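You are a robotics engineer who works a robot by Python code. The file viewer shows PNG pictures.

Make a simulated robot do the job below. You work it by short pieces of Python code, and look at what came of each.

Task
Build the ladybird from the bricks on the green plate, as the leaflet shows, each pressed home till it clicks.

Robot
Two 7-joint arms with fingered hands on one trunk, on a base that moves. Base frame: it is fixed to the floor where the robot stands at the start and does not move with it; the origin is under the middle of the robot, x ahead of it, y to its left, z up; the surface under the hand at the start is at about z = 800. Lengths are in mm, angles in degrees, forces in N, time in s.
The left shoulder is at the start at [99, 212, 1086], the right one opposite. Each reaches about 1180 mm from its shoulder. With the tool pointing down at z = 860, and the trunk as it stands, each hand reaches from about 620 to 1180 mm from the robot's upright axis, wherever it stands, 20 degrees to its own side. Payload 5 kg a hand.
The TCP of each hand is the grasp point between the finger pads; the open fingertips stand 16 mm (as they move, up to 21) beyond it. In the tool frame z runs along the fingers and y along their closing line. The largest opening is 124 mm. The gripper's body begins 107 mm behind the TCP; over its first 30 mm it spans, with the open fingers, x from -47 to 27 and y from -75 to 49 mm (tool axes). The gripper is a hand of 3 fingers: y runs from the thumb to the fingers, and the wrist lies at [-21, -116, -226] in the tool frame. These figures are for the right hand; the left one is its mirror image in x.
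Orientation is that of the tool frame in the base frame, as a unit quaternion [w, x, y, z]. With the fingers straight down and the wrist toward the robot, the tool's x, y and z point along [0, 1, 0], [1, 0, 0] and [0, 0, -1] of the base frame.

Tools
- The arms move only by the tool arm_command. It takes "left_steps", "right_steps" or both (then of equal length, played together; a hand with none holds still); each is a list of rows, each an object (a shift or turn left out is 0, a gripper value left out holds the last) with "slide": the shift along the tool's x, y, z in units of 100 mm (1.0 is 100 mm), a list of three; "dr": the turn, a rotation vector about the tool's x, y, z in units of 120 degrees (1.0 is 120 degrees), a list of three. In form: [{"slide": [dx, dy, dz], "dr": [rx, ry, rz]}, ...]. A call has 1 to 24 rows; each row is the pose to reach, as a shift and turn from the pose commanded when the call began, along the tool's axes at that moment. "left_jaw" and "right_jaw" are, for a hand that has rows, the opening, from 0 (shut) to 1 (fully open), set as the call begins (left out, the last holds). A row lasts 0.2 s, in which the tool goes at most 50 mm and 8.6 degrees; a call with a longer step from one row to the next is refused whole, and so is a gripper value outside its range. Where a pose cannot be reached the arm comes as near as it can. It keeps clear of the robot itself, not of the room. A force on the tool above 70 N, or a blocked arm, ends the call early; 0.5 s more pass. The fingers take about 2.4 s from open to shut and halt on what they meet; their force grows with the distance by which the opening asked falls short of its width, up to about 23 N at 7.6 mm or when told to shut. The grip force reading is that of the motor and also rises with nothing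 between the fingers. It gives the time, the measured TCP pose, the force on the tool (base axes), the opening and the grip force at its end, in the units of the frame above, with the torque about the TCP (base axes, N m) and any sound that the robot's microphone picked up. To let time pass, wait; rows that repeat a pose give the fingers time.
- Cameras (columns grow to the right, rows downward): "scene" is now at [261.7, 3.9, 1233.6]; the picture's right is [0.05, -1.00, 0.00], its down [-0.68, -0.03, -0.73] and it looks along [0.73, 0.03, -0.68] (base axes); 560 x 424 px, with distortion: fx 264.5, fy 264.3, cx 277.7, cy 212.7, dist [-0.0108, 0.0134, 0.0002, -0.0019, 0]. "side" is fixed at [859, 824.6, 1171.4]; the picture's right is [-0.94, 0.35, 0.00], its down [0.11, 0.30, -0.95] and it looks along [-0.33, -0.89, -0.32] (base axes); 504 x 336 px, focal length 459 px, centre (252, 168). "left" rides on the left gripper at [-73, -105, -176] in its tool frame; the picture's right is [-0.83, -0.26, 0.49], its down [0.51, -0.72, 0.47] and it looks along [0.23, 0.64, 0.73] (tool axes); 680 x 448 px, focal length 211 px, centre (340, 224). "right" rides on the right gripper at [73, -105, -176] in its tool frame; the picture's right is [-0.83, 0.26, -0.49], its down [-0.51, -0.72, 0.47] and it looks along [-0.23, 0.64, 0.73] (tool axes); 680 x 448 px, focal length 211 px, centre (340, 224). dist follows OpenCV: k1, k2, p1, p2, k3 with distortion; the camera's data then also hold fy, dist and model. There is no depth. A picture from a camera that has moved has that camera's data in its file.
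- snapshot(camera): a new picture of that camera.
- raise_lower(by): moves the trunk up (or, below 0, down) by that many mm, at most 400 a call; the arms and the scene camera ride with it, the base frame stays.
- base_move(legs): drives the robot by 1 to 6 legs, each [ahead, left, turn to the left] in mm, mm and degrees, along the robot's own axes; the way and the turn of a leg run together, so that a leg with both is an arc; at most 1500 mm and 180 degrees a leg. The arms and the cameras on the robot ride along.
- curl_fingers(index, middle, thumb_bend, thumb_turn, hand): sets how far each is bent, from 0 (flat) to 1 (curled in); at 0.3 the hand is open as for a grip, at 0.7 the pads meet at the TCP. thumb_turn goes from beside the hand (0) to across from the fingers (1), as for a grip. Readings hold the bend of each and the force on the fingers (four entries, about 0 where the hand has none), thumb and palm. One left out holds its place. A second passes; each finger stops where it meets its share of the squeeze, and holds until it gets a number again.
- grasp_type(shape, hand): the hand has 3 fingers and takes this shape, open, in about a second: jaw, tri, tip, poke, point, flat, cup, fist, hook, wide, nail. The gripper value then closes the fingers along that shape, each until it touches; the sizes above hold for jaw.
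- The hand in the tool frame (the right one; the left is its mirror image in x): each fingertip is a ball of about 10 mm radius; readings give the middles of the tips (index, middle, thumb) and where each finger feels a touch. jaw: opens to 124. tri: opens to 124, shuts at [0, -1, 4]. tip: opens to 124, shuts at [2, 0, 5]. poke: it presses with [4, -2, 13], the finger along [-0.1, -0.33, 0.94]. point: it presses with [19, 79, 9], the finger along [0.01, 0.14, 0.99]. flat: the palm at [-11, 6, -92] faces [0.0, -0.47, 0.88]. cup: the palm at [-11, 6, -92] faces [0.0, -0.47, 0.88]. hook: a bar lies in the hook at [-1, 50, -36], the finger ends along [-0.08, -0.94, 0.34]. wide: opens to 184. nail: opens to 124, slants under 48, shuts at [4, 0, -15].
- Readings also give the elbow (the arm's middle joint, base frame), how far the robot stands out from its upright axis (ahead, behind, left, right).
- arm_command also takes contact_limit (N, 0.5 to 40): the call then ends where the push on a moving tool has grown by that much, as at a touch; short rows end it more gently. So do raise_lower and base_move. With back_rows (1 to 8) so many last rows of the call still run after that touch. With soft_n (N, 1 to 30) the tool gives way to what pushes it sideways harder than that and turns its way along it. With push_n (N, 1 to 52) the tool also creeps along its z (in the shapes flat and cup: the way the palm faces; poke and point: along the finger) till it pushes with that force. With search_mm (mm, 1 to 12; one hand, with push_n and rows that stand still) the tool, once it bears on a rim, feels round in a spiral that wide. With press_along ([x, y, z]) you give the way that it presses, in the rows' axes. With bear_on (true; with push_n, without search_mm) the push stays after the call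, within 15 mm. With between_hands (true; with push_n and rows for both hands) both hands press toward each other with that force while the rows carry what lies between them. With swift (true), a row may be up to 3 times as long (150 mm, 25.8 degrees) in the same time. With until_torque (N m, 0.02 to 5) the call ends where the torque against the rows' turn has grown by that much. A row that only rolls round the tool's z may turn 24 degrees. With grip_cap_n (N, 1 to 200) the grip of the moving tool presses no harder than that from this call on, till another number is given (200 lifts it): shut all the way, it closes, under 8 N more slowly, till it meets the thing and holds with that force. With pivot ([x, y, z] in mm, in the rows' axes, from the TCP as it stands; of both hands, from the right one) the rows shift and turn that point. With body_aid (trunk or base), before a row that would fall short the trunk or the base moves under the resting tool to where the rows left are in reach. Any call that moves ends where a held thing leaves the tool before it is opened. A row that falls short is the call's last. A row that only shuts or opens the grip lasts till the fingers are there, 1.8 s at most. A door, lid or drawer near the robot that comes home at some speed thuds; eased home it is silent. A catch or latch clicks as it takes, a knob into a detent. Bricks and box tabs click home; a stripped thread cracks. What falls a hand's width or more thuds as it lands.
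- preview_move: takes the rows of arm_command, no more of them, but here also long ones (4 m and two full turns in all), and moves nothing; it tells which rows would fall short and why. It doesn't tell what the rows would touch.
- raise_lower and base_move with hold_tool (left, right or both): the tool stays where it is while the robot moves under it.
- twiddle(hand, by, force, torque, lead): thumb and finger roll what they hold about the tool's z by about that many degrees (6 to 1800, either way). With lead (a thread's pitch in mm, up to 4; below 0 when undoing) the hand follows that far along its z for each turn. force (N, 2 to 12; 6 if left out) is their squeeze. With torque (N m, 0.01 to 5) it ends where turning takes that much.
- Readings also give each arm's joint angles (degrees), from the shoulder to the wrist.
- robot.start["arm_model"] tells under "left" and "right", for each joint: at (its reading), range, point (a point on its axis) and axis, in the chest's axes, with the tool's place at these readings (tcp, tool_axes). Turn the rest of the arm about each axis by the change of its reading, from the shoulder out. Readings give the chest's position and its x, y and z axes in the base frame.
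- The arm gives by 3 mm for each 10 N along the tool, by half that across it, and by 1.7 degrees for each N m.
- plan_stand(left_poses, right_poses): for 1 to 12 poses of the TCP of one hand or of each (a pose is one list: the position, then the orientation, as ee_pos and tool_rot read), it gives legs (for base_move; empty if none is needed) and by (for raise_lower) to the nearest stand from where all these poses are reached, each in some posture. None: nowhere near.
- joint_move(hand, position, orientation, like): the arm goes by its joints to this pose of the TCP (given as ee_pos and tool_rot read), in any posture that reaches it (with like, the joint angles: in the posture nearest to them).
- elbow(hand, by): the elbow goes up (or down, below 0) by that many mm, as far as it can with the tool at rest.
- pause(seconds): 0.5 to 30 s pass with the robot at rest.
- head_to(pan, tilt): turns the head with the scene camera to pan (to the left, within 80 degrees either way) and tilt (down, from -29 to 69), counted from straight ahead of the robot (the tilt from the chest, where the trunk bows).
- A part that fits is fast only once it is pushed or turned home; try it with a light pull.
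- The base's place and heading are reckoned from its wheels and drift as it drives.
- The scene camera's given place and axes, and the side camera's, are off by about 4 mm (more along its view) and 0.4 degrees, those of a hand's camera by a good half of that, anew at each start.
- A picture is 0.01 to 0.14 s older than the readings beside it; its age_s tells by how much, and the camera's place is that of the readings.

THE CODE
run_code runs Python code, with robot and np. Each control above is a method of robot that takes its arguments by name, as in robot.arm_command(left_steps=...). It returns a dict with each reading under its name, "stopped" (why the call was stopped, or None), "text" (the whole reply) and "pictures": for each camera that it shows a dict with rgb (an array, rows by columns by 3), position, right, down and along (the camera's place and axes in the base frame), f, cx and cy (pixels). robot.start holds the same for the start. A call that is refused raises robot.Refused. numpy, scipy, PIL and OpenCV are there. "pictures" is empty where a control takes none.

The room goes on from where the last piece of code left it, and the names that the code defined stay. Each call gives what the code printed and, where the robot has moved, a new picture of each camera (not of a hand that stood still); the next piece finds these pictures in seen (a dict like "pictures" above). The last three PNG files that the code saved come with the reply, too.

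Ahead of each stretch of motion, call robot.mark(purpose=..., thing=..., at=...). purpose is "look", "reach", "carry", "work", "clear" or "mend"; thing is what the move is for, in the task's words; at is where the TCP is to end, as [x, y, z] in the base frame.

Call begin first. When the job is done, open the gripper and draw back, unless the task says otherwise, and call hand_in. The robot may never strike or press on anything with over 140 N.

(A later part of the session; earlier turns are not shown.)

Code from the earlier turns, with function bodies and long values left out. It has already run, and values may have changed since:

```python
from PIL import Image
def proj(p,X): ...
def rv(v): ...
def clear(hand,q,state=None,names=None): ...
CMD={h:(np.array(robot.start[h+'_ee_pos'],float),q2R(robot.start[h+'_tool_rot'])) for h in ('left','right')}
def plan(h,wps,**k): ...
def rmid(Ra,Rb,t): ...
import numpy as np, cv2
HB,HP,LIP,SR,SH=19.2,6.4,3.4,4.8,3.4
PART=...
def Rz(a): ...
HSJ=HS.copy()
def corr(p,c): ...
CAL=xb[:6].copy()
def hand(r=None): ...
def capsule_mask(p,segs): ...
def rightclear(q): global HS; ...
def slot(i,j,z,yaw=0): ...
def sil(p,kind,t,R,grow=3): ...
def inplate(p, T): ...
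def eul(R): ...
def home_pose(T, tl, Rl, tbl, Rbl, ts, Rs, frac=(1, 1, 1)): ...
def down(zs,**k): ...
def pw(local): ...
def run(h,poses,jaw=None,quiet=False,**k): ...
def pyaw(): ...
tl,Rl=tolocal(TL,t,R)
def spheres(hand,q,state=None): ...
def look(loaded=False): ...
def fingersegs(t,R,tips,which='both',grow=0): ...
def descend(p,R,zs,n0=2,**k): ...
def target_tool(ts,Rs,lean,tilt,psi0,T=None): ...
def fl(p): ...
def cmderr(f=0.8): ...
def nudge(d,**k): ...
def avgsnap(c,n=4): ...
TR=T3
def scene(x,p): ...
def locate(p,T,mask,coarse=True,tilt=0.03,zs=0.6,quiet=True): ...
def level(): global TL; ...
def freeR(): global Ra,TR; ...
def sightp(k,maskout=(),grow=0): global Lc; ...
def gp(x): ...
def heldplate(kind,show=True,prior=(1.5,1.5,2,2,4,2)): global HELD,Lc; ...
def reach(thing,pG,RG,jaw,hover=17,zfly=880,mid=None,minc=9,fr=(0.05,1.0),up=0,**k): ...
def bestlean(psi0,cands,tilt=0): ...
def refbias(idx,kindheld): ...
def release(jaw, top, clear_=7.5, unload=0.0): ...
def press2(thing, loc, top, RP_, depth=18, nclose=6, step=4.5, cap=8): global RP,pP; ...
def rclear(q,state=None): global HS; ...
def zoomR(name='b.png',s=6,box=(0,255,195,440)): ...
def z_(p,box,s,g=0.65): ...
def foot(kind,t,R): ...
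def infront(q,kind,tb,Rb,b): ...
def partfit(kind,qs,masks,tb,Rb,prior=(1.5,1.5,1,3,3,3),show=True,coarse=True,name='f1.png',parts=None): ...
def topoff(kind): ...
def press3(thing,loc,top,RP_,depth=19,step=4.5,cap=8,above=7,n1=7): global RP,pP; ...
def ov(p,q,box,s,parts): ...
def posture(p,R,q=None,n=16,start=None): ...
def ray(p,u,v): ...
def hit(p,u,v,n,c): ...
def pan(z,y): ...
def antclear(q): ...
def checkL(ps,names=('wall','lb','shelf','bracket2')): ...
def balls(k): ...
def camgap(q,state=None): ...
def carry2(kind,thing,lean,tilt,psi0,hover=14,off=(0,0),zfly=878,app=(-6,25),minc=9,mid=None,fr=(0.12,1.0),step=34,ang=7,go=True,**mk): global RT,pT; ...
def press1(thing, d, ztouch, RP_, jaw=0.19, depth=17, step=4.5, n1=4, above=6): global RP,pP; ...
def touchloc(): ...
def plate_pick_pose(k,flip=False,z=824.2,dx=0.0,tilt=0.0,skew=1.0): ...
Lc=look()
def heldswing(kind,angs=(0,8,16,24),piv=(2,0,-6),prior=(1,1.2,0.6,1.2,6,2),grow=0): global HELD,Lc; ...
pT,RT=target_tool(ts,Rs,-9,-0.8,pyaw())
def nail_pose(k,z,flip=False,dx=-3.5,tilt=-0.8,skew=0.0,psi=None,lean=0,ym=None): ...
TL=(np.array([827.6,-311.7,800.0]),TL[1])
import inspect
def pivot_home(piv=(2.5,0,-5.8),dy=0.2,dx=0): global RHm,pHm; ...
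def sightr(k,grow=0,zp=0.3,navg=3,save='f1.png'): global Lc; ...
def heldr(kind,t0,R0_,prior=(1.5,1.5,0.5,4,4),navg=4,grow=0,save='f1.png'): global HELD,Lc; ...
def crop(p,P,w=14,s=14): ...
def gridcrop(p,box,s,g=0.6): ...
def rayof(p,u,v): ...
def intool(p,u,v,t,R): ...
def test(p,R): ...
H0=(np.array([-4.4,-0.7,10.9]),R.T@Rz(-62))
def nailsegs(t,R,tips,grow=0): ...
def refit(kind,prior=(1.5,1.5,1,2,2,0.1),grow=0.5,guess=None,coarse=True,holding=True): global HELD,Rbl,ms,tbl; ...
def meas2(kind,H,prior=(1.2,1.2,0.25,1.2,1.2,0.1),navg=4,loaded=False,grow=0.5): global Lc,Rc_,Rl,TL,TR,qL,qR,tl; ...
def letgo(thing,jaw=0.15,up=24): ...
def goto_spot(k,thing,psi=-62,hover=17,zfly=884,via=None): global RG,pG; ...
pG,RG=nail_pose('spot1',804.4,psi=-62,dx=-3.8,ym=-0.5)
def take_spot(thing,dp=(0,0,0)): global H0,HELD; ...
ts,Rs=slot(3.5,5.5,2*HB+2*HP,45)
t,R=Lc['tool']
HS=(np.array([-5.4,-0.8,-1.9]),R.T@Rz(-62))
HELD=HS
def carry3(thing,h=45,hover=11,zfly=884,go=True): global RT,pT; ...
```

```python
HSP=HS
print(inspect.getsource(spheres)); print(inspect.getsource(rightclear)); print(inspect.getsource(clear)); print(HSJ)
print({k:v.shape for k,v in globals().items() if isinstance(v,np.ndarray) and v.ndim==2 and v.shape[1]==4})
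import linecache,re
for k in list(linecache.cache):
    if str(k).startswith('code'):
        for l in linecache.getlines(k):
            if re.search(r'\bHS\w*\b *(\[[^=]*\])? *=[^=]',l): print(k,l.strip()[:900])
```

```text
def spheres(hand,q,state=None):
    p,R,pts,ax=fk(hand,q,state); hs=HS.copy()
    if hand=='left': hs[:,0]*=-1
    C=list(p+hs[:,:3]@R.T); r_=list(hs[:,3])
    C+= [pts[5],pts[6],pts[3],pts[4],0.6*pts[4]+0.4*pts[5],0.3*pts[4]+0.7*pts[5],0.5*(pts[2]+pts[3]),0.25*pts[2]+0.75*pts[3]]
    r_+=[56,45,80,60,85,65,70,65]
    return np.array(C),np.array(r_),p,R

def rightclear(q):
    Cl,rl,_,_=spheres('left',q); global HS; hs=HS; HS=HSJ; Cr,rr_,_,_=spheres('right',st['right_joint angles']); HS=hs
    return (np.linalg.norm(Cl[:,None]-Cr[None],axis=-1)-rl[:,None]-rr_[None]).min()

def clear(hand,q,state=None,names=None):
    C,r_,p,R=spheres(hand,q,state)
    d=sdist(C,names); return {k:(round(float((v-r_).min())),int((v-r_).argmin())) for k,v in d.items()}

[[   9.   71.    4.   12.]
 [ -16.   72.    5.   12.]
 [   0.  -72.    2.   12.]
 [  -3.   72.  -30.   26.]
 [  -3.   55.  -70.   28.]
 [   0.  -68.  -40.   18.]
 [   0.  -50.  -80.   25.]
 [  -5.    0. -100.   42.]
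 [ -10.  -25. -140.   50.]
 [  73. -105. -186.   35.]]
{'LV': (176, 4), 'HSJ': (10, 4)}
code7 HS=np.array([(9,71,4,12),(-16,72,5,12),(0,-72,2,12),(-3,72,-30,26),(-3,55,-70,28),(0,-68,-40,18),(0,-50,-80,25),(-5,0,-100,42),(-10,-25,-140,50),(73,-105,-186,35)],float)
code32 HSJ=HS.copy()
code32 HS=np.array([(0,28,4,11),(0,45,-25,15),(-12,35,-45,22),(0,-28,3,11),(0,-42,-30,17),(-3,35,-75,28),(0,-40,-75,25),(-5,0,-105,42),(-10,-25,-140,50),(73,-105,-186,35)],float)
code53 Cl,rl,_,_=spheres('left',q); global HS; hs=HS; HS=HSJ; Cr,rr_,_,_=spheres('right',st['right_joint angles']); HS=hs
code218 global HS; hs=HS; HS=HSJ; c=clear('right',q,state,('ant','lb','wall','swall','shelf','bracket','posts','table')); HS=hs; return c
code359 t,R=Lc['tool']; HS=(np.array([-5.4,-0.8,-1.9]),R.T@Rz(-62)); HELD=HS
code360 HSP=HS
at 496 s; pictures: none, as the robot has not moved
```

```python
HS=np.array([(0,28,4,11),(0,45,-25,15),(-12,35,-45,22),(0,-28,3,11),(0,-42,-30,17),(-3,35,-75,28),(0,-40,-75,25),(-5,0,-105,42),(-10,-25,-140,50),(73,-105,-186,35)],float)
import types,dis
def gl(code):
    s={i.argval for i in dis.get_instructions(code) if i.opname=='LOAD_GLOBAL'}
    for c_ in code.co_consts:
        if isinstance(c_,types.CodeType): s|=gl(c_)
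    return s
need=set(); todo=['checkL','run','plan','meas2','measure','sightr','heldr','freeR','zoomR','target_tool','home_pose','down','descend','hand','letgo','goto_spot','take_spot']
while todo:
    n_=todo.pop()
    if n_ in need or n_ not in globals(): continue
    need.add(n_); v_=globals()[n_]
    if isinstance(v_,types.FunctionType): todo+=list(gl(v_.__code__))
print(sorted(n_ for n_ in need if not isinstance(globals()[n_],(types.FunctionType,types.ModuleType))))
print(sorted((globals()[n_].__code__.co_filename,n_) for n_ in need if isinstance(globals()[n_],types.FunctionType) and int(globals()[n_].__code__.co_filename[4:] or 0)>=318))
def carry3(thing,h=45,hover=11,zfly=884,go=True):
    global pT,RT
    pT,RT=target_tool(ts,Rs,0,-0.8,pyaw()+h); pH=pT+[0,0,hover]
    p0,R0=CMD['left']; d=pT-p0; L=np.linalg.norm(d[:2]); u=d[:2]/L; ua=np.array([0.35,-0.94])
    ps=plan('left',[(np.r_[p0[:2]+50*u,zfly-22],rmid(R0,RT,0.1),35),(np.r_[pH[:2]-110*ua,zfly+2],rmid(R0,RT,0.7),50),(np.r_[pH[:2]-22*ua,zfly],RT,20),(pH,RT)],soft=True,step=34,ang=7)
    c=checkL(ps); print('target',pT)
    if c<12 or len(ps)>24 or not go: print('NOT RUN'); return None
    robot.mark(purpose='carry',thing=thing,at=fl(pT+[0,0,3]))
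    r=run('left',ps); hand(r)
    if not r['stopped']: meas2('spot',HSP,prior=(1.2,1.2,0.4,3,3,0.1))
    return r
r=carry3('black round spot (first)',go=False)
```

```text
['AM', 'ANT', 'B', 'BUILT', 'CAL', 'CAMPL', 'CAMRL', 'CIRC', 'CMD', 'CZ', 'HELD', 'HS', 'HSJ', 'I3', 'KID', 'LOG', 'Lc', 'OBS', 'PALM', 'PART', 'RG', 'RHm', 'Ra', 'Rbl', 'Rc_', 'Rl', 'Rot', 'Rs', 'Slerp', 'TL', 'TR', 'UNSURE', 'ZM', '_IDX', 'ms', 'pG', 'pHm', 'qL', 'qR', 'robot', 'st', 'tbl', 'tl', 'ts']
Traceback (most recent call last):
  File "code361", line 15, in <module>
    print(sorted((globals()[n_].__code__.co_filename,n_) for n_ in need if isinstance(globals()[n_],types.FunctionType) and int(globals()[n_].__code__.co_filename[4:] or 0)>=318))
          ~~~~~~^^^^^^^^^^^^^^^^^^^^^^^^^^^^^^^^^^^^^^^^^^^^^^^^^^^^^^^^^^^^^^^^^^^^^^^^^^^^^^^^^^^^^^^^^^^^^^^^^^^^^^^^^^^^^^^^^^^^^^^^^^^^^^^^^^^^^^^^^^^^^^^^^^^^^^^^^^^^^^^^^^
  File "code361", line 15, in <genexpr>
    print(sorted((globals()[n_].__code__.co_filename,n_) for n_ in need if isinstance(globals()[n_],types.FunctionType) and int(globals()[n_].__code__.co_filename[4:] or 0)>=318))
                                                                                                                            ~~~^^^^^^^^^^^^^^^^^^^^^^^^^^^^^^^^^^^^^^^^^^^^^
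ValueError: invalid literal for int() with base 10: 'ing>'
at 496 s; pictures: none, as the robot has not moved
```

```python
def carry3(thing,h=45,hover=11,zfly=884,go=True):
    global pT,RT
    pT,RT=target_tool(ts,Rs,0,-0.8,pyaw()+h); pH=pT+[0,0,hover]
    p0,R0=CMD['left']; d=pT-p0; L=np.linalg.norm(d[:2]); u=d[:2]/L; ua=np.array([0.35,-0.94])
    ps=plan('left',[(np.r_[p0[:2]+50*u,zfly-22],rmid(R0,RT,0.1),35),(np.r_[pH[:2]-110*ua,zfly+2],rmid(R0,RT,0.7),50),(np.r_[pH[:2]-22*ua,zfly],RT,20),(pH,RT)],soft=True,step=34,ang=7)
    c=checkL(ps); print('target',pT,'last rows',[p.round(0) for p,_ in ps[-5:]])
    if c<12 or len(ps)>24 or not go: print('NOT RUN'); return None
    robot.mark(purpose='carry',thing=thing,at=fl(pT+[0,0,3]))
    r=run('left',ps); hand(r)
    if not r['stopped']: meas2('spot',HSP,prior=(1.2,1.2,0.4,3,3,0.1))
    return r
print(HS.shape,HELD[0],ts)
r=carry3('black round spot (first)')
```

```text
(10, 4) [-5.4 -0.8 -1.9] [-24.   24.   57.6]
14 rows {'lb': (195, 5), 'wall': (77, 2), 'shelf': (186, 14), 'bracket2': (140, 10), 'ant': (85, 9)} right arm 169 elbow z 1087 q [127.  16. -92.  67. 100. -52. -14.] q6max 53 ikerr 0.3
target [ 861.32 -292.41  855.8 ] last rows [array([ 834., -220.,  885.]), array([ 846., -251.,  885.]), array([ 854., -274.,  880.]), array([ 859., -286.,  872.]), array([ 861., -292.,  867.])]
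t 498.8 left p [ 861.1 -295.5  868.4] err [-0.22 -3.09  1.6 ] rot err [0.2  0.02 0.05] F [-0.8, -1.2, 0.5] M [0.01, 0.0, 0.0] w 6.6 g 5.5 
   q [127.3, 15.7, -91.6, 66.3, 99.7, -52.5, -13.5] elb [517.0, 137.6, 1096.3] stopped None ["left joints allow a turn about the tool's z of: [50.0, -150.0]"]
  tips [-5.8, 13.9, -14.1] [-3.1, -15.1, -16.1] touch [[-5.8, 7.8, -5.7], None, [-5.1, -8.2, -5.6]] ff [3.5, 0.0, 0.1, 0.0, 3.6, 0.1] meanF None
   plate [ 825.35 -311.47  800.26] yaw -107.16 tilt [-0.01  0.06] rms 6.1
by hand [ 0.76  0.58 11.57]
   right: plate slid [ 2.6   0.17 -0.6 ] rms 6.1
part offset [ 0.67 -0.51 12.03] rot [-2.84  1.93  0.42] +- [0.11 0.21 0.21 1.49 1.28 0.1 ] rms 7.6 | tcp [-2.53  4.94  9.68] | in tool [-6.09 -1.64 -2.37]
   index touches at [ 7.   6.4 15.5]
   thumb touches at [-4.6 -4.5 15.2]
at 499 s; pictures: scene, left, side, f1.png
```

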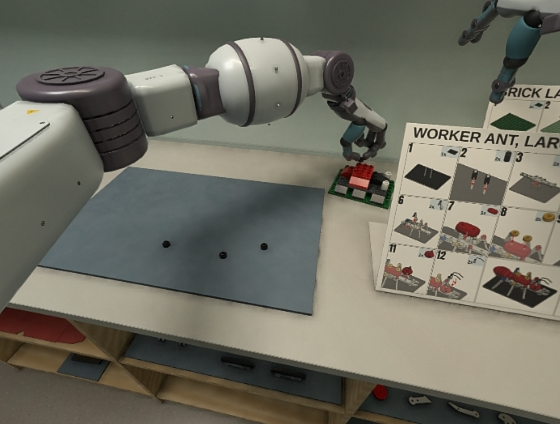

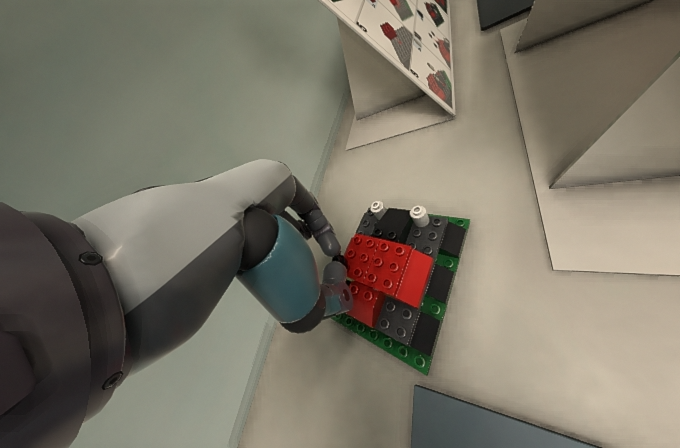

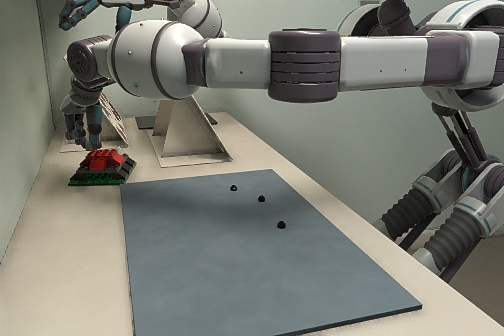

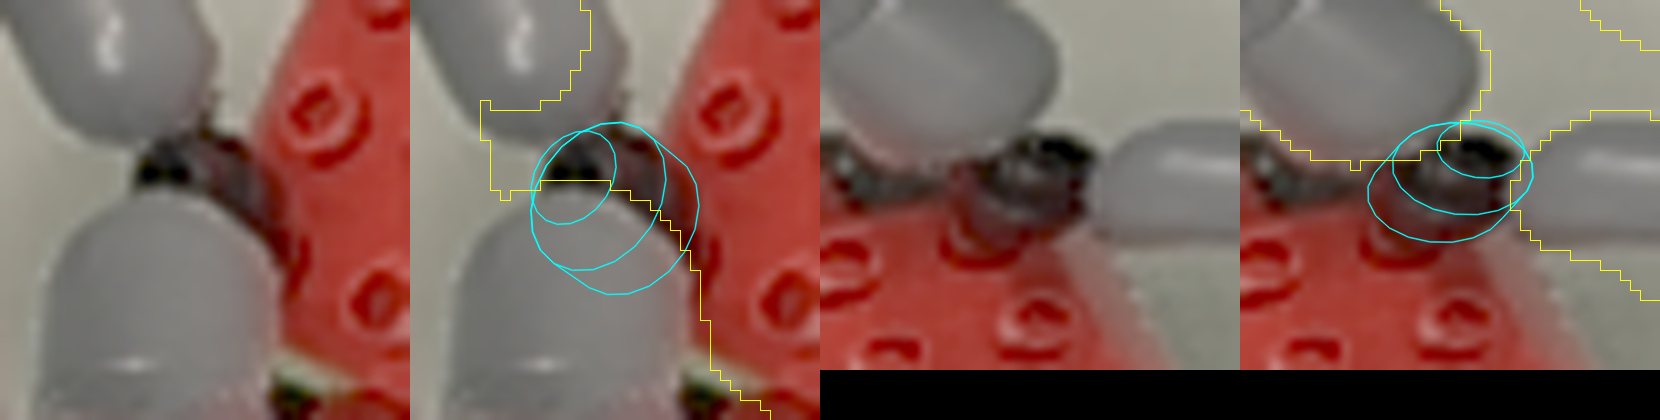

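```python
g=(tl+Rl@HSP[0],Rl@HSP[1]); q=inplate(Rc_,TR); m=capsule_mask(q,fingersegs(tl,Rl,Lc['tips'],grow=4))*sil(q,'spot',*g,5)
print(TR[0],eul(TR[1]))
TR=locate(Rc_,TR,m,coarse=True); qR=inplate(Rc_,TR)
refit('spot',prior=(1.2,1.2,0.4,3,3,0.1),guess=g,holding=False)
```

```text
[ 826.1  -316.78  801.13] [  -0.56   -0.08 -107.72]
   plate [ 826.47 -316.5   800.39] yaw -107.70 tilt [0.25 0.29] rms 6.1
part offset [ 0.87 -0.63 12.03] rot [-4.76 -0.25  0.41] +- [0.11 0.21 0.22 1.4  1.27 0.1 ] rms 7.6 | tcp [-2.53  4.94  9.68] | in tool [-6.32 -1.58 -2.37]
at 499 s; pictures: f1.png
```

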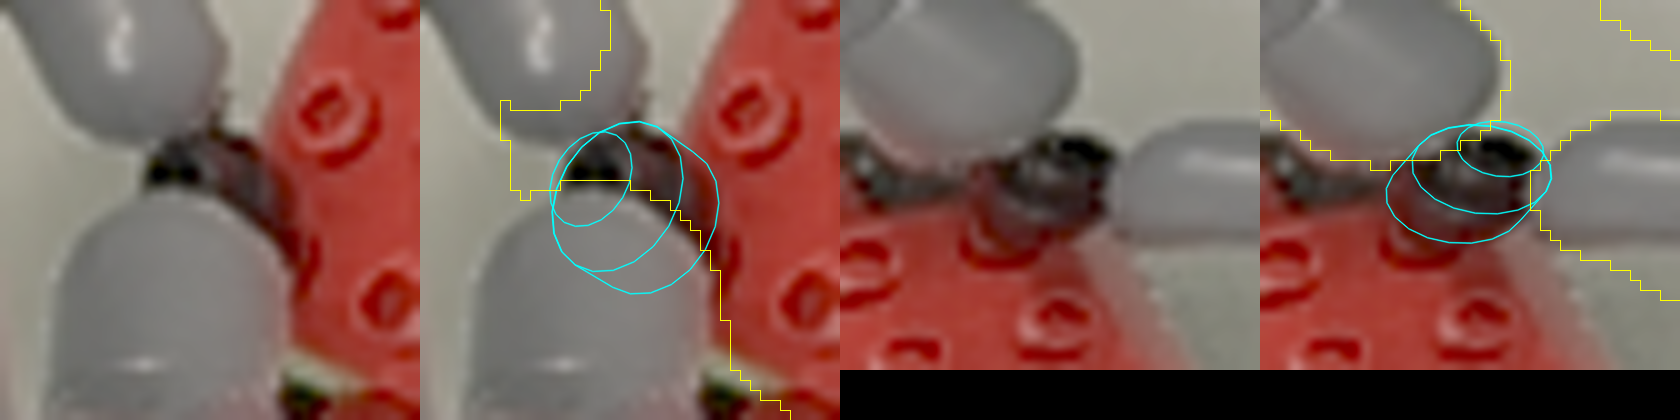

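```python
HSP=(np.array([-5.75,-0.9,-1.6]),HSP[1]); HELD=HSP
def byhand(): return tl+Rl@HSP[0]
pHm,RHm=home_pose(TL,tl,Rl,byhand(),Rs,ts,Rs,frac=(0,0,0)); print(byhand()-ts)
r=down([9.5,7.3,5.6]); meas2('spot',HSP,prior=(1.2,1.2,0.3,3,3,0.1))
```

```text
[ 0.94  0.27 11.27]
t 499.7 left p [ 862.5 -292.8  861.7] err [ 1.15 -1.37  0.57] rot err [ 0.23 -0.09  0.05] F [-0.5, 1.1, 0.2] M [-0.01, 0.02, 0.02] w 6.6 g 5.1 
   q [126.8, 15.9, -91.6, 66.4, 99.3, -52.0, -13.7] elb [516.6, 140.9, 1089.5] stopped None ["left joints allow a turn about the tool's z of: [50.0, -150.0]"]
  tips [-5.8, 13.9, -14.1] [-3.1, -15.1, -16.1] touch [[-6.5, 7.0, -6.1], None, [-4.9, -8.0, -6.0]] ff [3.6, 0.0, 0.1, 0.0, 3.5, 0.0] meanF None
  above home [ 1.15 -1.37  6.17]
   plate [ 825.82 -312.02  800.66] yaw -107.21 tilt [0.01 0.03] rms 6.1
by hand [-1.57  0.21  4.38]
   right: plate slid [ 0.09  0.09 -0.01] rms 6.0
part offset [-1.44 -1.3   4.14] rot [-3.78  3.08  0.49] +- [0.13 0.17 0.2  1.15 1.22 0.1 ] rms 7.2 | tcp [-5.05  4.89  2.8 ] | in tool [-6.9  -1.89 -1.38]
   index touches at [4.4 5.3 9. ]
   thumb touches at [-7.2 -4.3  8.7]
at 500 s; pictures: scene, left, side, f1.png
```

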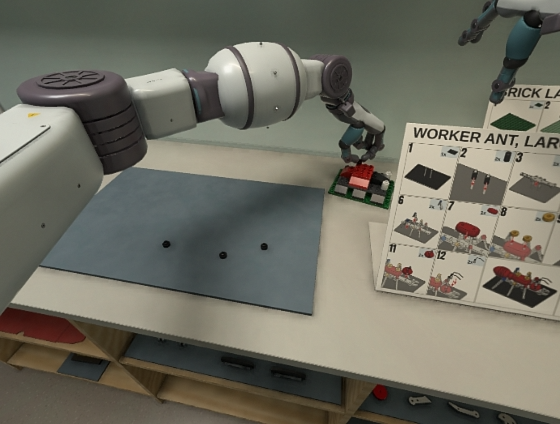

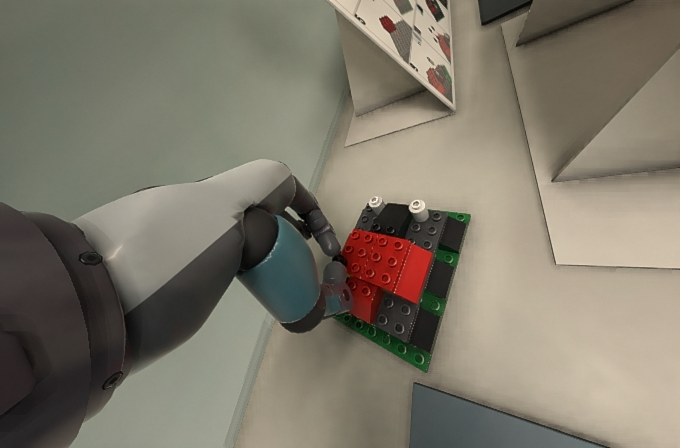

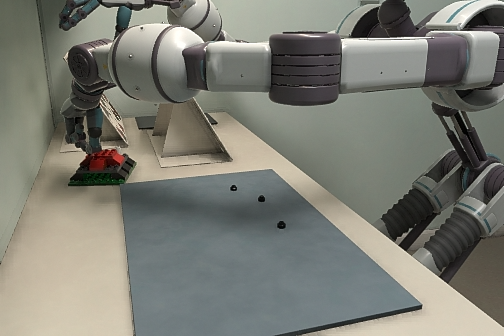

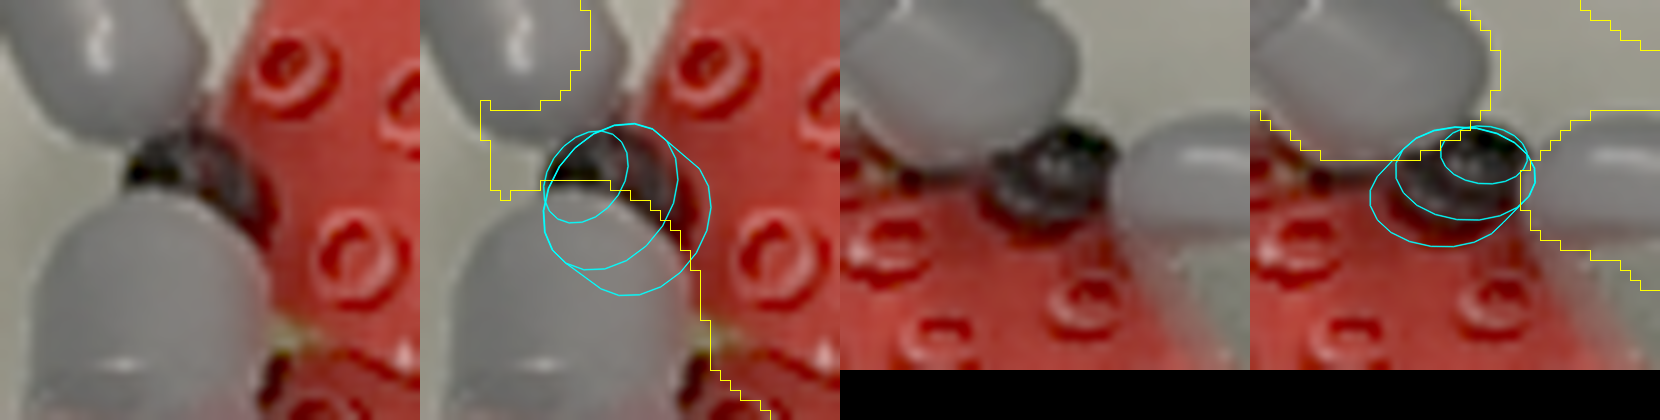

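```python
HSP=(np.array([-5.45,-0.85,-1.6]),HSP[1]); HELD=HSP; o=byhand()-ts; print(o)
r=nudge([-o[0]*0.9,-o[1]*0.9,0.2]); hand(r); meas2('spot',HSP,prior=(0.6,0.6,0.3,3,3,0.1))
```

```text
[-1.75  0.46  4.38]
t 500.1 left p [ 860.8 -293.2  859.7] err [ 0.31 -0.38 -1.63] rot err [ 0.23 -0.09  0.05] F [-0.4, -0.3, 0.1] M [-0.01, -0.03, -0.03] w 6.6 g 5.0 
   q [126.8, 16.0, -91.6, 66.6, 99.2, -51.9, -13.5] elb [515.2, 141.0, 1091.8] stopped None ["left joints allow a turn about the tool's z of: [50.0, -150.0]"]
  tips [-5.8, 13.9, -14.1] [-3.1, -15.1, -16.1] touch [[-6.0, 7.0, -5.9], None, [-4.6, -7.9, -5.6]] ff [3.6, 0.0, 0.1, 0.0, 3.4, 0.0] meanF None
   plate [ 825.4  -311.94  799.92] yaw -107.23 tilt [-0.    0.01] rms 5.9
by hand [-1.15 -0.24  4.28]
   right: plate slid [-0.14 -0.07  0.01] rms 6.1
part offset [-1.19 -0.21  4.24] rot [-0.93  3.81  0.48] +- [0.18 0.24 0.24 1.63 1.59 0.1 ] rms 7.7 | tcp [-4.44  4.19  2.71] | in tool [-5.4  -0.87 -1.55]
   index touches at [4.7 4.9 8.7]
   thumb touches at [-6.7 -4.7  8.2]
at 500 s; pictures: scene, side, f1.png
```

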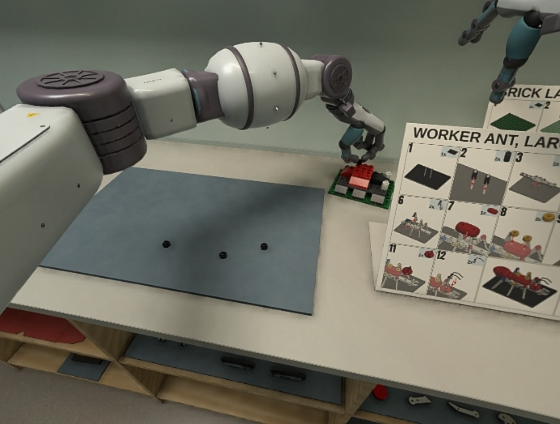

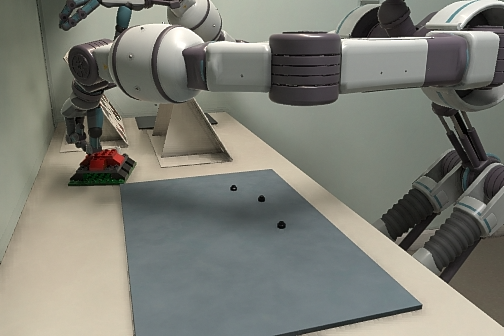

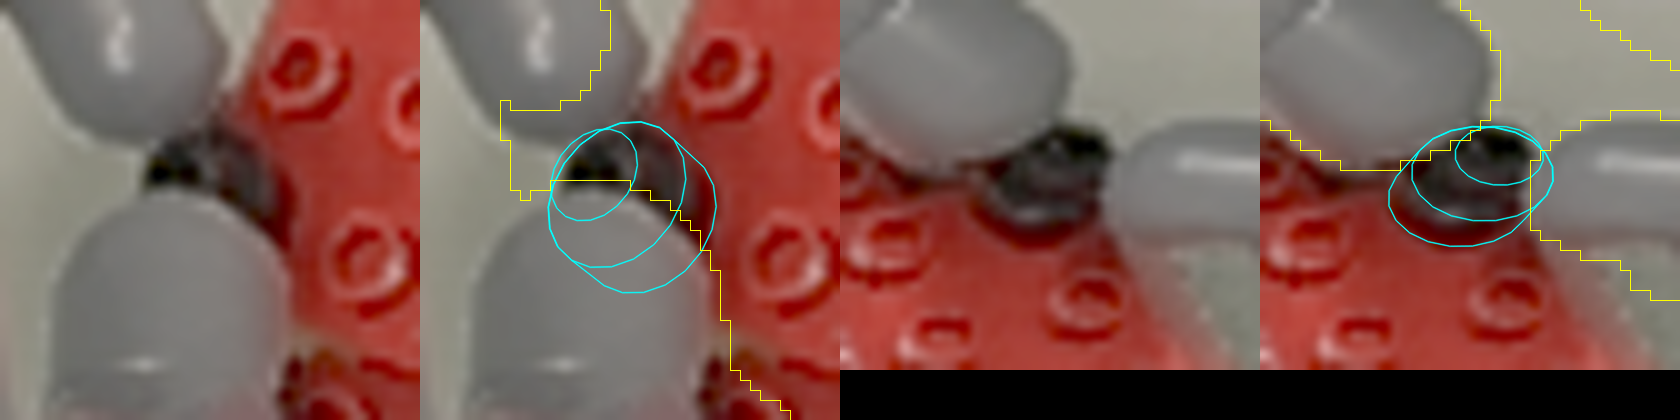

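```python
p0,R0=CMD['left']; d=Rz(pyaw())@np.array([1.1,0.3,0])
r=run('left',[(p0+d,R0),(p0+d-[0,0,0.8],R0),(p0+d-[0,0,1.8],R0)]); hand(r); meas2('spot',HSP,prior=(0.6,0.6,0.3,3,3,0.1))
```

```text
t 500.8 left p [ 861.3 -295.8  859. ] err [ 0.85 -1.84 -0.53] rot err [ 0.23 -0.09  0.05] F [0.8, -1.2, 1.9] M [0.03, 0.0, -0.01] w 6.7 g 5.0 
   q [126.7, 15.7, -91.6, 66.3, 99.1, -51.9, -13.5] elb [514.1, 136.2, 1089.6] stopped None ["left joints allow a turn about the tool's z of: [50.0, -150.0]"]
  tips [-5.8, 13.9, -14.1] [-3.1, -15.1, -16.1] touch [[-5.1, 6.5, -4.7], None, [-5.1, -8.3, -6.2]] ff [4.7, 0.1, 0.0, 0.0, 3.7, 0.0] meanF None
   plate [ 825.5  -311.8   799.73] yaw -107.19 tilt [-0.    0.08] rms 6.1
by hand [1.41 0.77 3.49]
   right: plate slid [-0.04 -0.02  0.  ] rms 6.0
part offset [1.36 0.15 3.02] rot [2.45 3.94 0.47] +- [0.11 0.16 0.19 1.02 1.26 0.1 ] rms 7.3 | tcp [-1.89  5.2   1.91] | in tool [-5.84 -1.33 -1.14]
   index touches at [6.3 6.2 6.7]
   thumb touches at [-4.1 -4.4  8. ]
at 501 s; pictures: scene, side, f1.png
```

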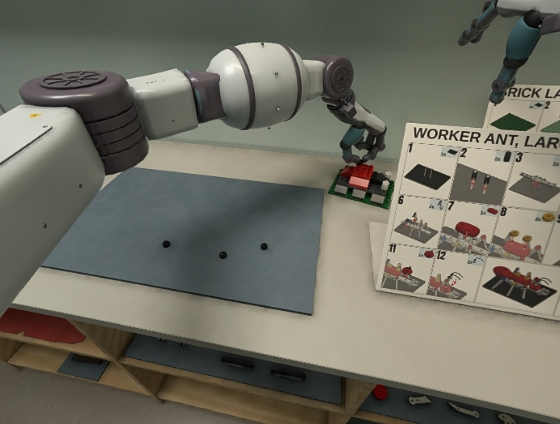

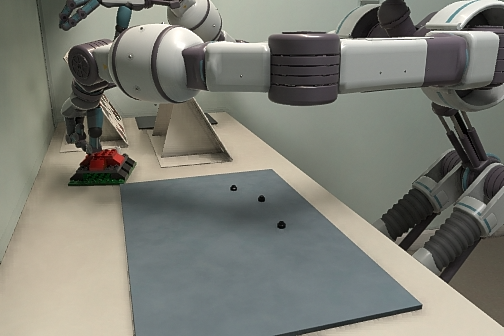

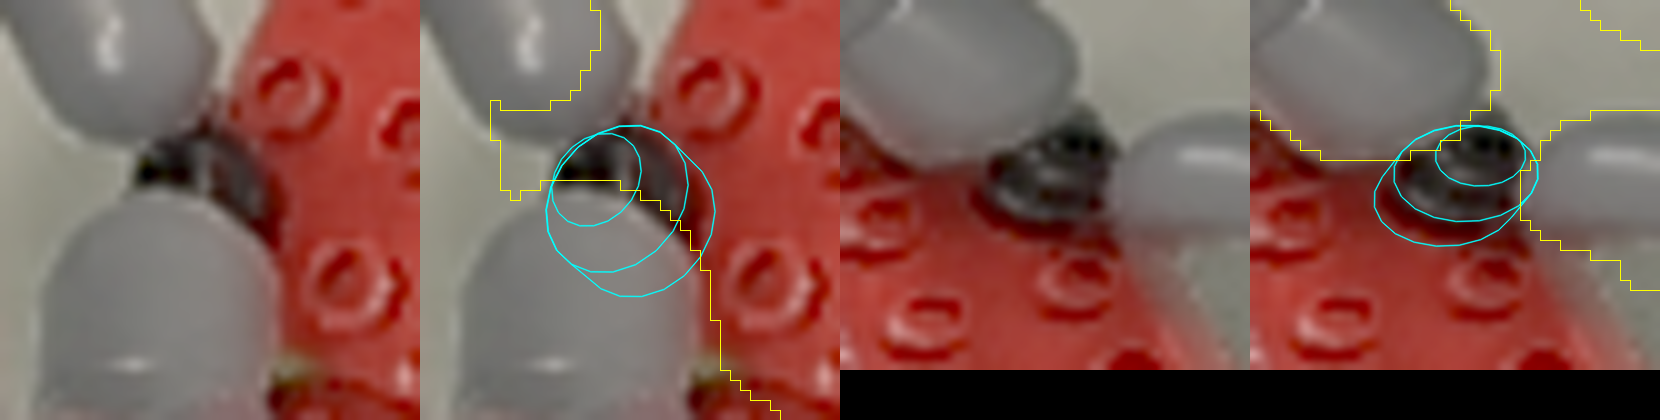

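```python
p0,R0=CMD['left']; d=Rz(pyaw())@np.array([-1.6,-0.6,-0.5])
r=run('left',[(p0+d*f,R0) for f in (0.35,0.7,1)]); hand(r); meas2('spot',HSP,prior=(0.6,0.6,0.3,3,3,0.1))
```

```text
t 501.7 left p [ 860.1 -294.4  859.6] err [-0.25 -2.15  0.57] rot err [ 0.23 -0.09  0.05] F [0.5, -0.7, 2.8] M [0.0, 0.01, -0.03] w 7.2 g 5.1 
   q [126.6, 15.9, -91.6, 66.5, 99.1, -51.9, -13.5] elb [515.9, 141.4, 1089.4] stopped None ["left joints allow a turn about the tool's z of: [50.0, -150.0]"]
  tips [-6.6, 13.6, -13.6] [-4.4, -15.6, -16.3] touch [[-6.0, 7.5, -5.6], None, [-6.6, -8.4, -5.8]] ff [5.6, 0.0, 0.0, 0.0, 4.4, 0.1] meanF None
   plate [ 824.51 -311.31  800.43] yaw -107.01 tilt [-0.04  0.04] rms 5.9
by hand [0.19 0.64 2.78]
   right: plate slid [-0.16 -0.63  0.18] rms 6.0
part offset [0.6  0.82 3.32] rot [-4.31  8.52  0.26] +- [0.18 0.2  0.24 1.65 1.76 0.1 ] rms 7.8 | tcp [-3.1   5.08  1.21] | in tool [-5.62 -0.43 -2.13]
   index touches at [6.4 6.2 6.9]
   thumb touches at [-4.3 -5.6  6.9]
at 502 s; pictures: scene, side, f1.png
```

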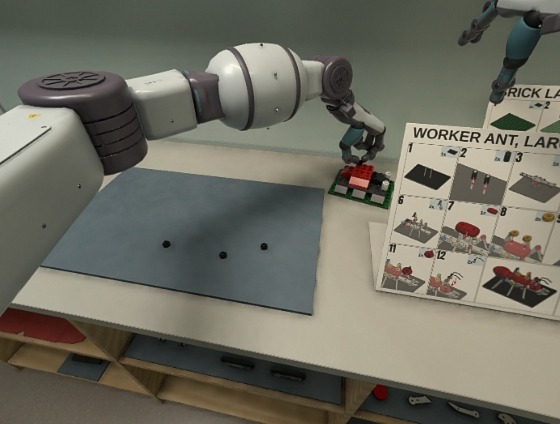

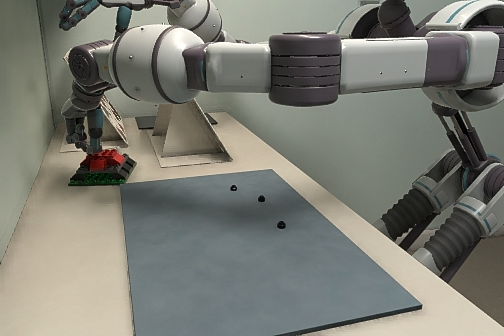

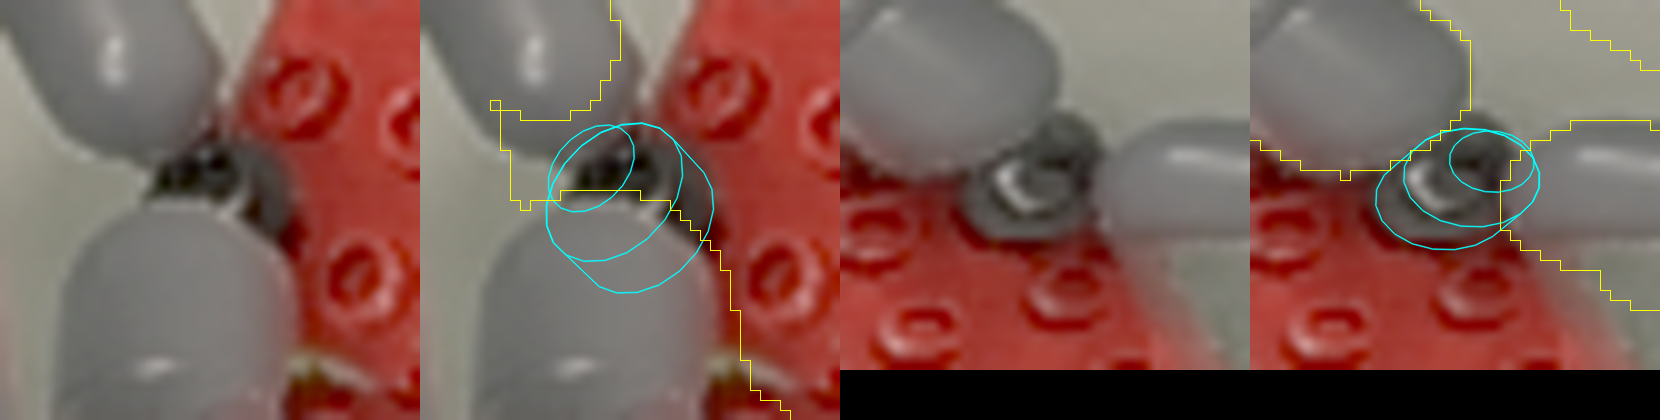

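```python
Lc['rgb']=avgsnap('left',8)['rgb']; Rc_=avgsnap('right',8); qL=inplate(corr(Lc,CAL),TL); qR=inplate(Rc_,TR)
def spotviews(poses,name='a.png',s=14,w=17,g=0.45):
    rows=[]
    for q in (qL,qR):
        u,v=proj(q,np.array([tl+Rl@[-5.5,-0.8,-6]]))[0]; box=(int(u-w),int(v-w+3),int(u+w),int(v+w-3)); ims=[z_(q,box,s,g)]
        for tb,Rb in poses:
            im=z_(q,box,s,g).copy()
            for (cx,cy,z0,r_,h_) in PART['spot']['cyl']:
                for zz,col in ((z0,(255,255,0)),(z0+h_,(0,255,255))):
                    a=np.linspace(0,2*np.pi,40); P=tb+np.c_[r_*np.cos(a),r_*np.sin(a),0*a+zz]@Rb.T; uv=(proj(q,P)-box[:2]+0.5)*s
                    if z0>0 and zz==z0: continue
                    cv2.polylines(im,[uv.round().astype(np.int32)],True,col,1,cv2.LINE_AA)
            ims.append(im)
        rows.append(np.hstack(ims))
    Image.fromarray(np.vstack(rows)).save(name)
def tipped(a,c=(-6.3,-0.6,-5.8),zc=4.2):
    Rb=rv(Rl[:,1]*np.radians(a))@Rs; return tl+Rl@np.array(c)-Rb@[0,0,zc],Rb
spotviews([tipped(a) for a in (15,28,40)])
print([(tipped(a)[1][:,2]).round(2) for a in (15,28,40)])
```

```text
[array([ 0.18, -0.18,  0.97]), array([ 0.34, -0.33,  0.88]), array([ 0.46, -0.45,  0.77])]
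at 502 s; pictures: a.png
```

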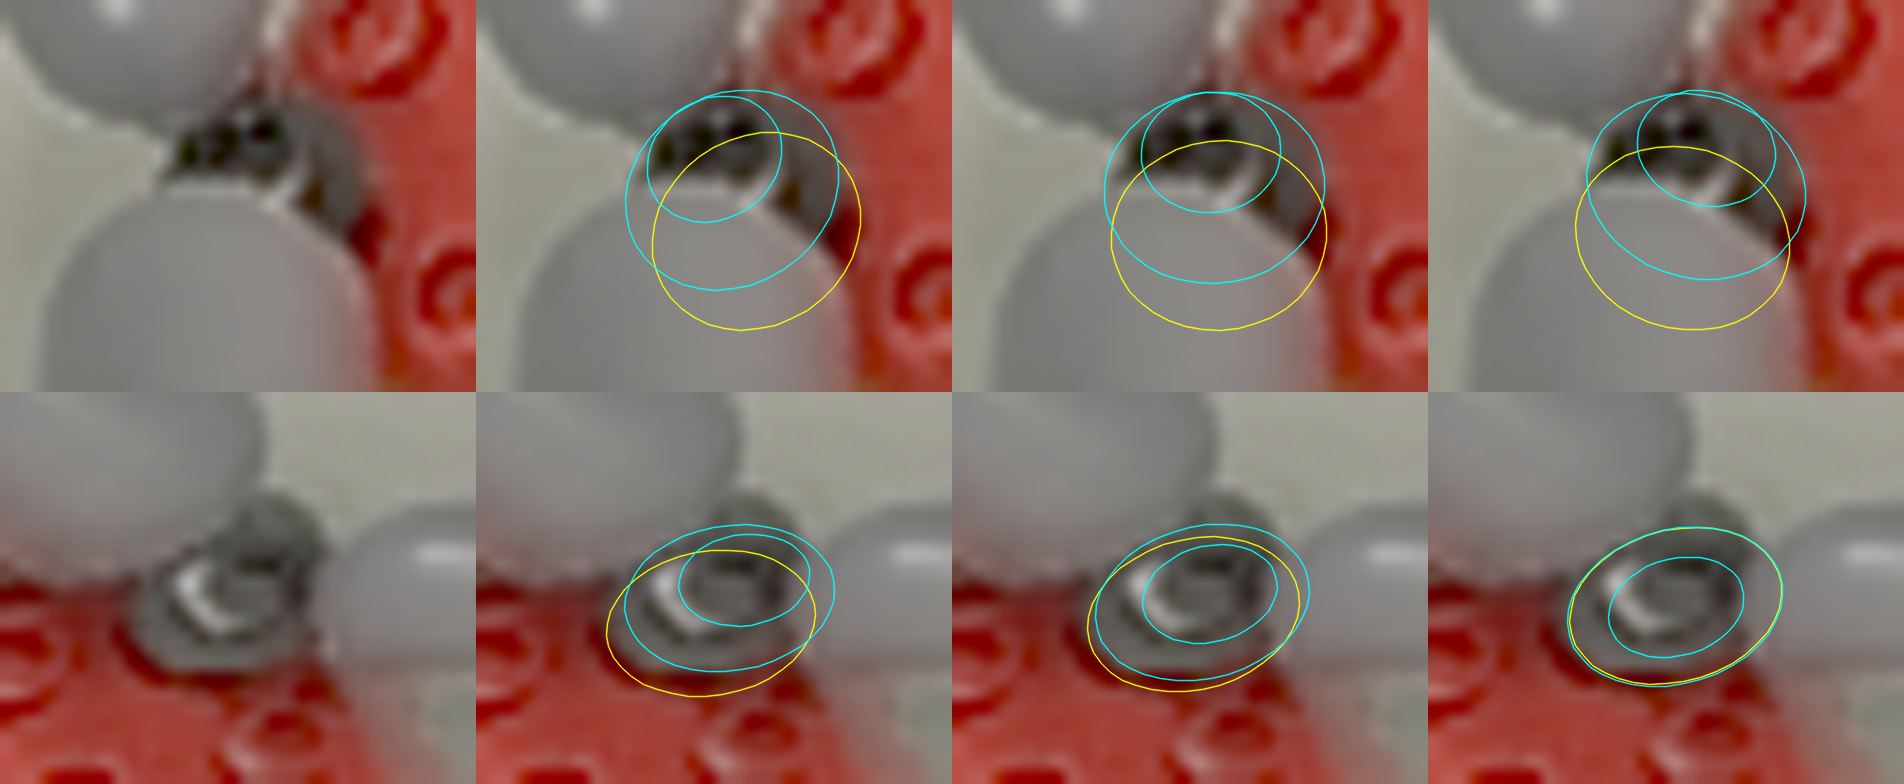

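```python
p0,R0=CMD['left']
robot.mark(purpose='mend',thing='black round spot (first)',at=fl(p0+[0,0,12]))
r=run('left',[(p0+[0,0,z],R0) for z in (2,6,12)]); hand(r)
meas2('spot',HSP,prior=(0.6,0.6,0.3,3,3,0.1),navg=8)
spotviews([tipped(a) for a in (10,25,40)],name='f1.png')
```

```text
t 502.6 left p [ 859.6 -293.6  869.2] err [-0.75 -1.35 -1.83] rot err [ 0.23 -0.09  0.05] F [0.9, 0.8, 0.1] M [0.02, 0.02, -0.02] w 6.8 g 4.8 
   q [127.1, 16.0, -91.1, 66.8, 99.1, -52.6, -13.2] elb [518.0, 141.4, 1094.5] stopped None ["left joints allow a turn about the tool's z of: [50.0, -150.0]"]
  tips [-6.6, 13.6, -13.6] [-4.4, -15.6, -16.3] touch [[-7.6, 7.3, -5.4], None, [-6.9, -9.4, -5.9]] ff [3.9, 0.0, 0.0, 0.0, 3.9, 0.1] meanF None
   plate [ 824.1  -309.91  800.45] yaw -106.35 tilt [0.06 0.02] rms 6.0
by hand [ 1.55  1.15 12.95]
   right: plate slid [-0.86 -1.1   0.67] rms 6.1
part offset [ 1.8   0.09 13.24] rot [ 0.44  6.26 -0.4 ] +- [0.12 0.17 0.19 1.32 1.31 0.1 ] rms 7.8 | tcp [-1.68  5.63 11.37] | in tool [-6.38 -1.42 -1.91]
   index touches at [ 8.8  5.3 16.8]
   thumb touches at [-3.5 -5.9 17.1]
at 503 s; pictures: scene, left, side, f1.png
```

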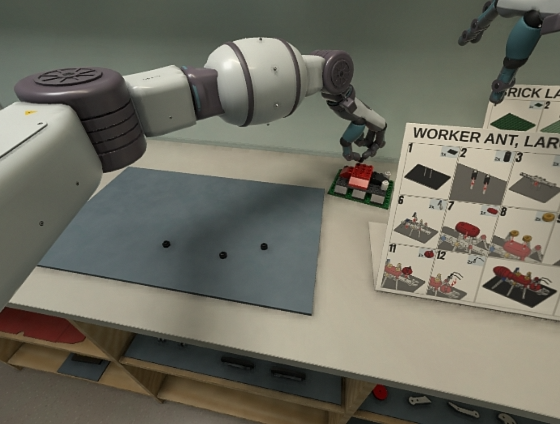

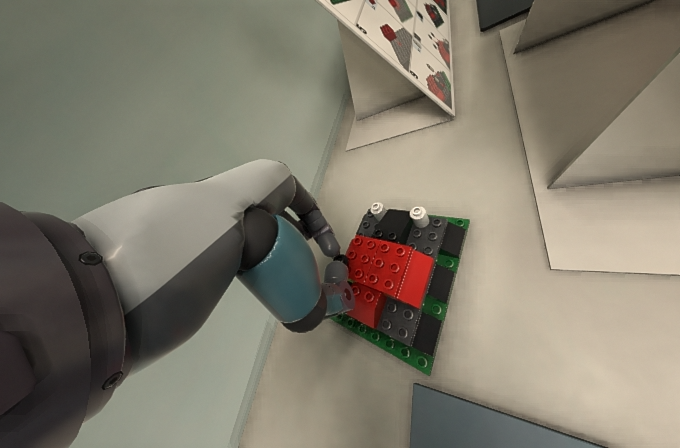

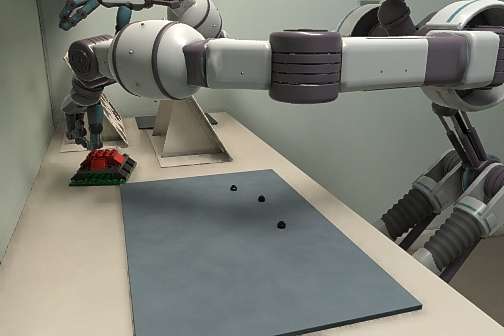

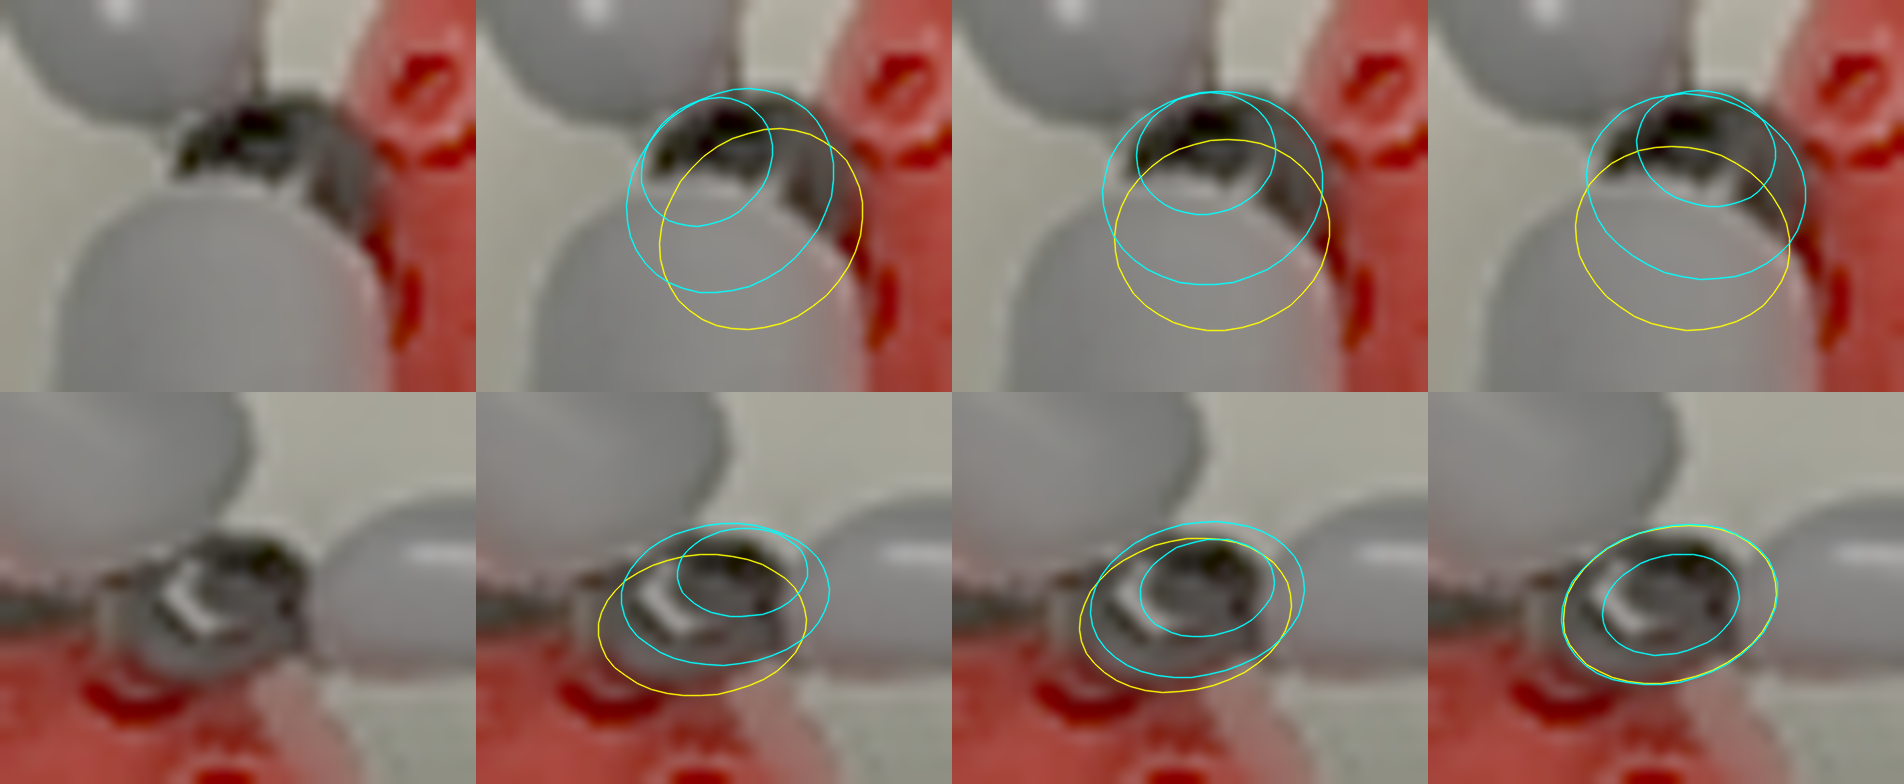

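```python
pL=corr(Lc,CAL)
for uv in ((414,383),(413,440),(560,430)):
    o,d=rayof(pL,*uv); print((o+d*(807-o[2])/d[2]).round(0))
p0,R0=CMD['left']; pS=np.array([768.,-192.,809.8]); ex=R0[:,0]*[1,1,0]
ps=plan('left',[(np.r_[p0[:2]+0.2*(pS-p0)[:2],878],R0,15),(np.r_[p0[:2]+0.62*(pS-p0)[:2],868],R0,25),(pS+[0,0,14],R0,8),(pS+[0,0,3],R0)],soft=True,step=26,ang=7)
ps+=[(pS+ex*a-[0,0,b],R0) for a,b in ((0,0),(1.2,2),(2.4,3.6),(2.9,4.4))]
print([p.round(0) for p,_ in ps]); c=checkL(ps)
```

```text
[ 798. -208.  807.]
[ 798. -170.  807.]
[ 705. -204.  807.]
[array([ 857., -288.,  872.]), array([ 849., -280.,  875.]), array([ 837., -267.,  876.]), array([ 821., -250.,  873.]), array([ 806., -234.,  867.]), array([ 793., -219.,  855.]), array([ 781., -206.,  840.]), array([ 772., -196.,  828.]), array([ 768., -192.,  819.]), array([ 768., -192.,  813.]), array([ 768., -192.,  810.]), array([ 769., -191.,  808.]), array([ 770., -191.,  806.]), array([ 771., -191.,  805.])]
14 rows {'lb': (199, 5), 'wall': (82, 2), 'shelf': (194, 14), 'bracket2': (158, 15), 'ant': (82, 9)} right arm 171 elbow z 1074 q [125.  33. -95.  90.  92. -47.  -6.] q6max 53 ikerr 0.2
at 503 s; pictures: none, as the robot has not moved
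```

```python
p0,R0=CMD['left']; pS=np.array([760.,-160.,810.3]); ex=R0[:,0]*[1,1,0]
ps=plan('left',[(np.r_[p0[:2]+0.2*(pS-p0)[:2],878],R0,15),(np.r_[p0[:2]+0.62*(pS-p0)[:2],866],R0,25),(pS+[0,0,14],R0,8),(pS+[0,0,3],R0)],soft=True,step=28,ang=7)
ps+=[(pS+ex*a-[0,0,b],R0) for a,b in ((0,0),(1.2,2),(2.4,3.6),(2.9,4.6))]
c=checkL(ps)
robot.mark(purpose='mend',thing='black round spot (first)',at=fl(ps[-1][0]))
r=run('left',ps); hand(r)
t,R=look()['tool']; heldr('spot',t+R@np.array([-7.5,-1.2,-1.9]),Rz(-62),prior=(1,1,0.5,3,8),navg=6)
```

```text
14 rows {'lb': (200, 5), 'wall': (82, 2), 'shelf': (194, 14), 'bracket2': (158, 10), 'ant': (83, 9)} right arm 172 elbow z 1073 q [125.  37. -95.  93.  93. -47.  -7.] q6max 53 ikerr 0.3
t 505.8 left p [ 762.5 -159.6  805. ] err [-0.05 -0.98 -0.7 ] rot err [ 0.12 -0.12  0.05] F [-0.3, -0.4, 1.8] M [-0.01, 0.01, 0.04] w 7.4 g 4.8 
   q [124.7, 36.6, -95.4, 92.6, 92.8, -46.3, -6.9] elb [451.1, 300.4, 1076.9] stopped None ["left joints allow a turn about the tool's z of: [160.0, -170.0]"]
  tips [-6.4, 13.1, -14.2] [-2.8, -14.7, -15.9] touch [[-6.9, 6.9, -6.4], None, [-6.4, -9.5, -6.1]] ff [5.9, 0.0, 0.0, 0.1, 5.1, 0.0] meanF None
fit [ 0.06 -0.2   0.06 -2.85  6.2 ] +- [0.15 0.21 0.34 1.2  0.92] rms 4.0 | top in tool [-7.42 -1.31 -8.24] bottom [-6.75 -1.08 -1.88] axis in world [-6.79 -0.46]
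at 506 s; pictures: scene, left, side, f1.png
```

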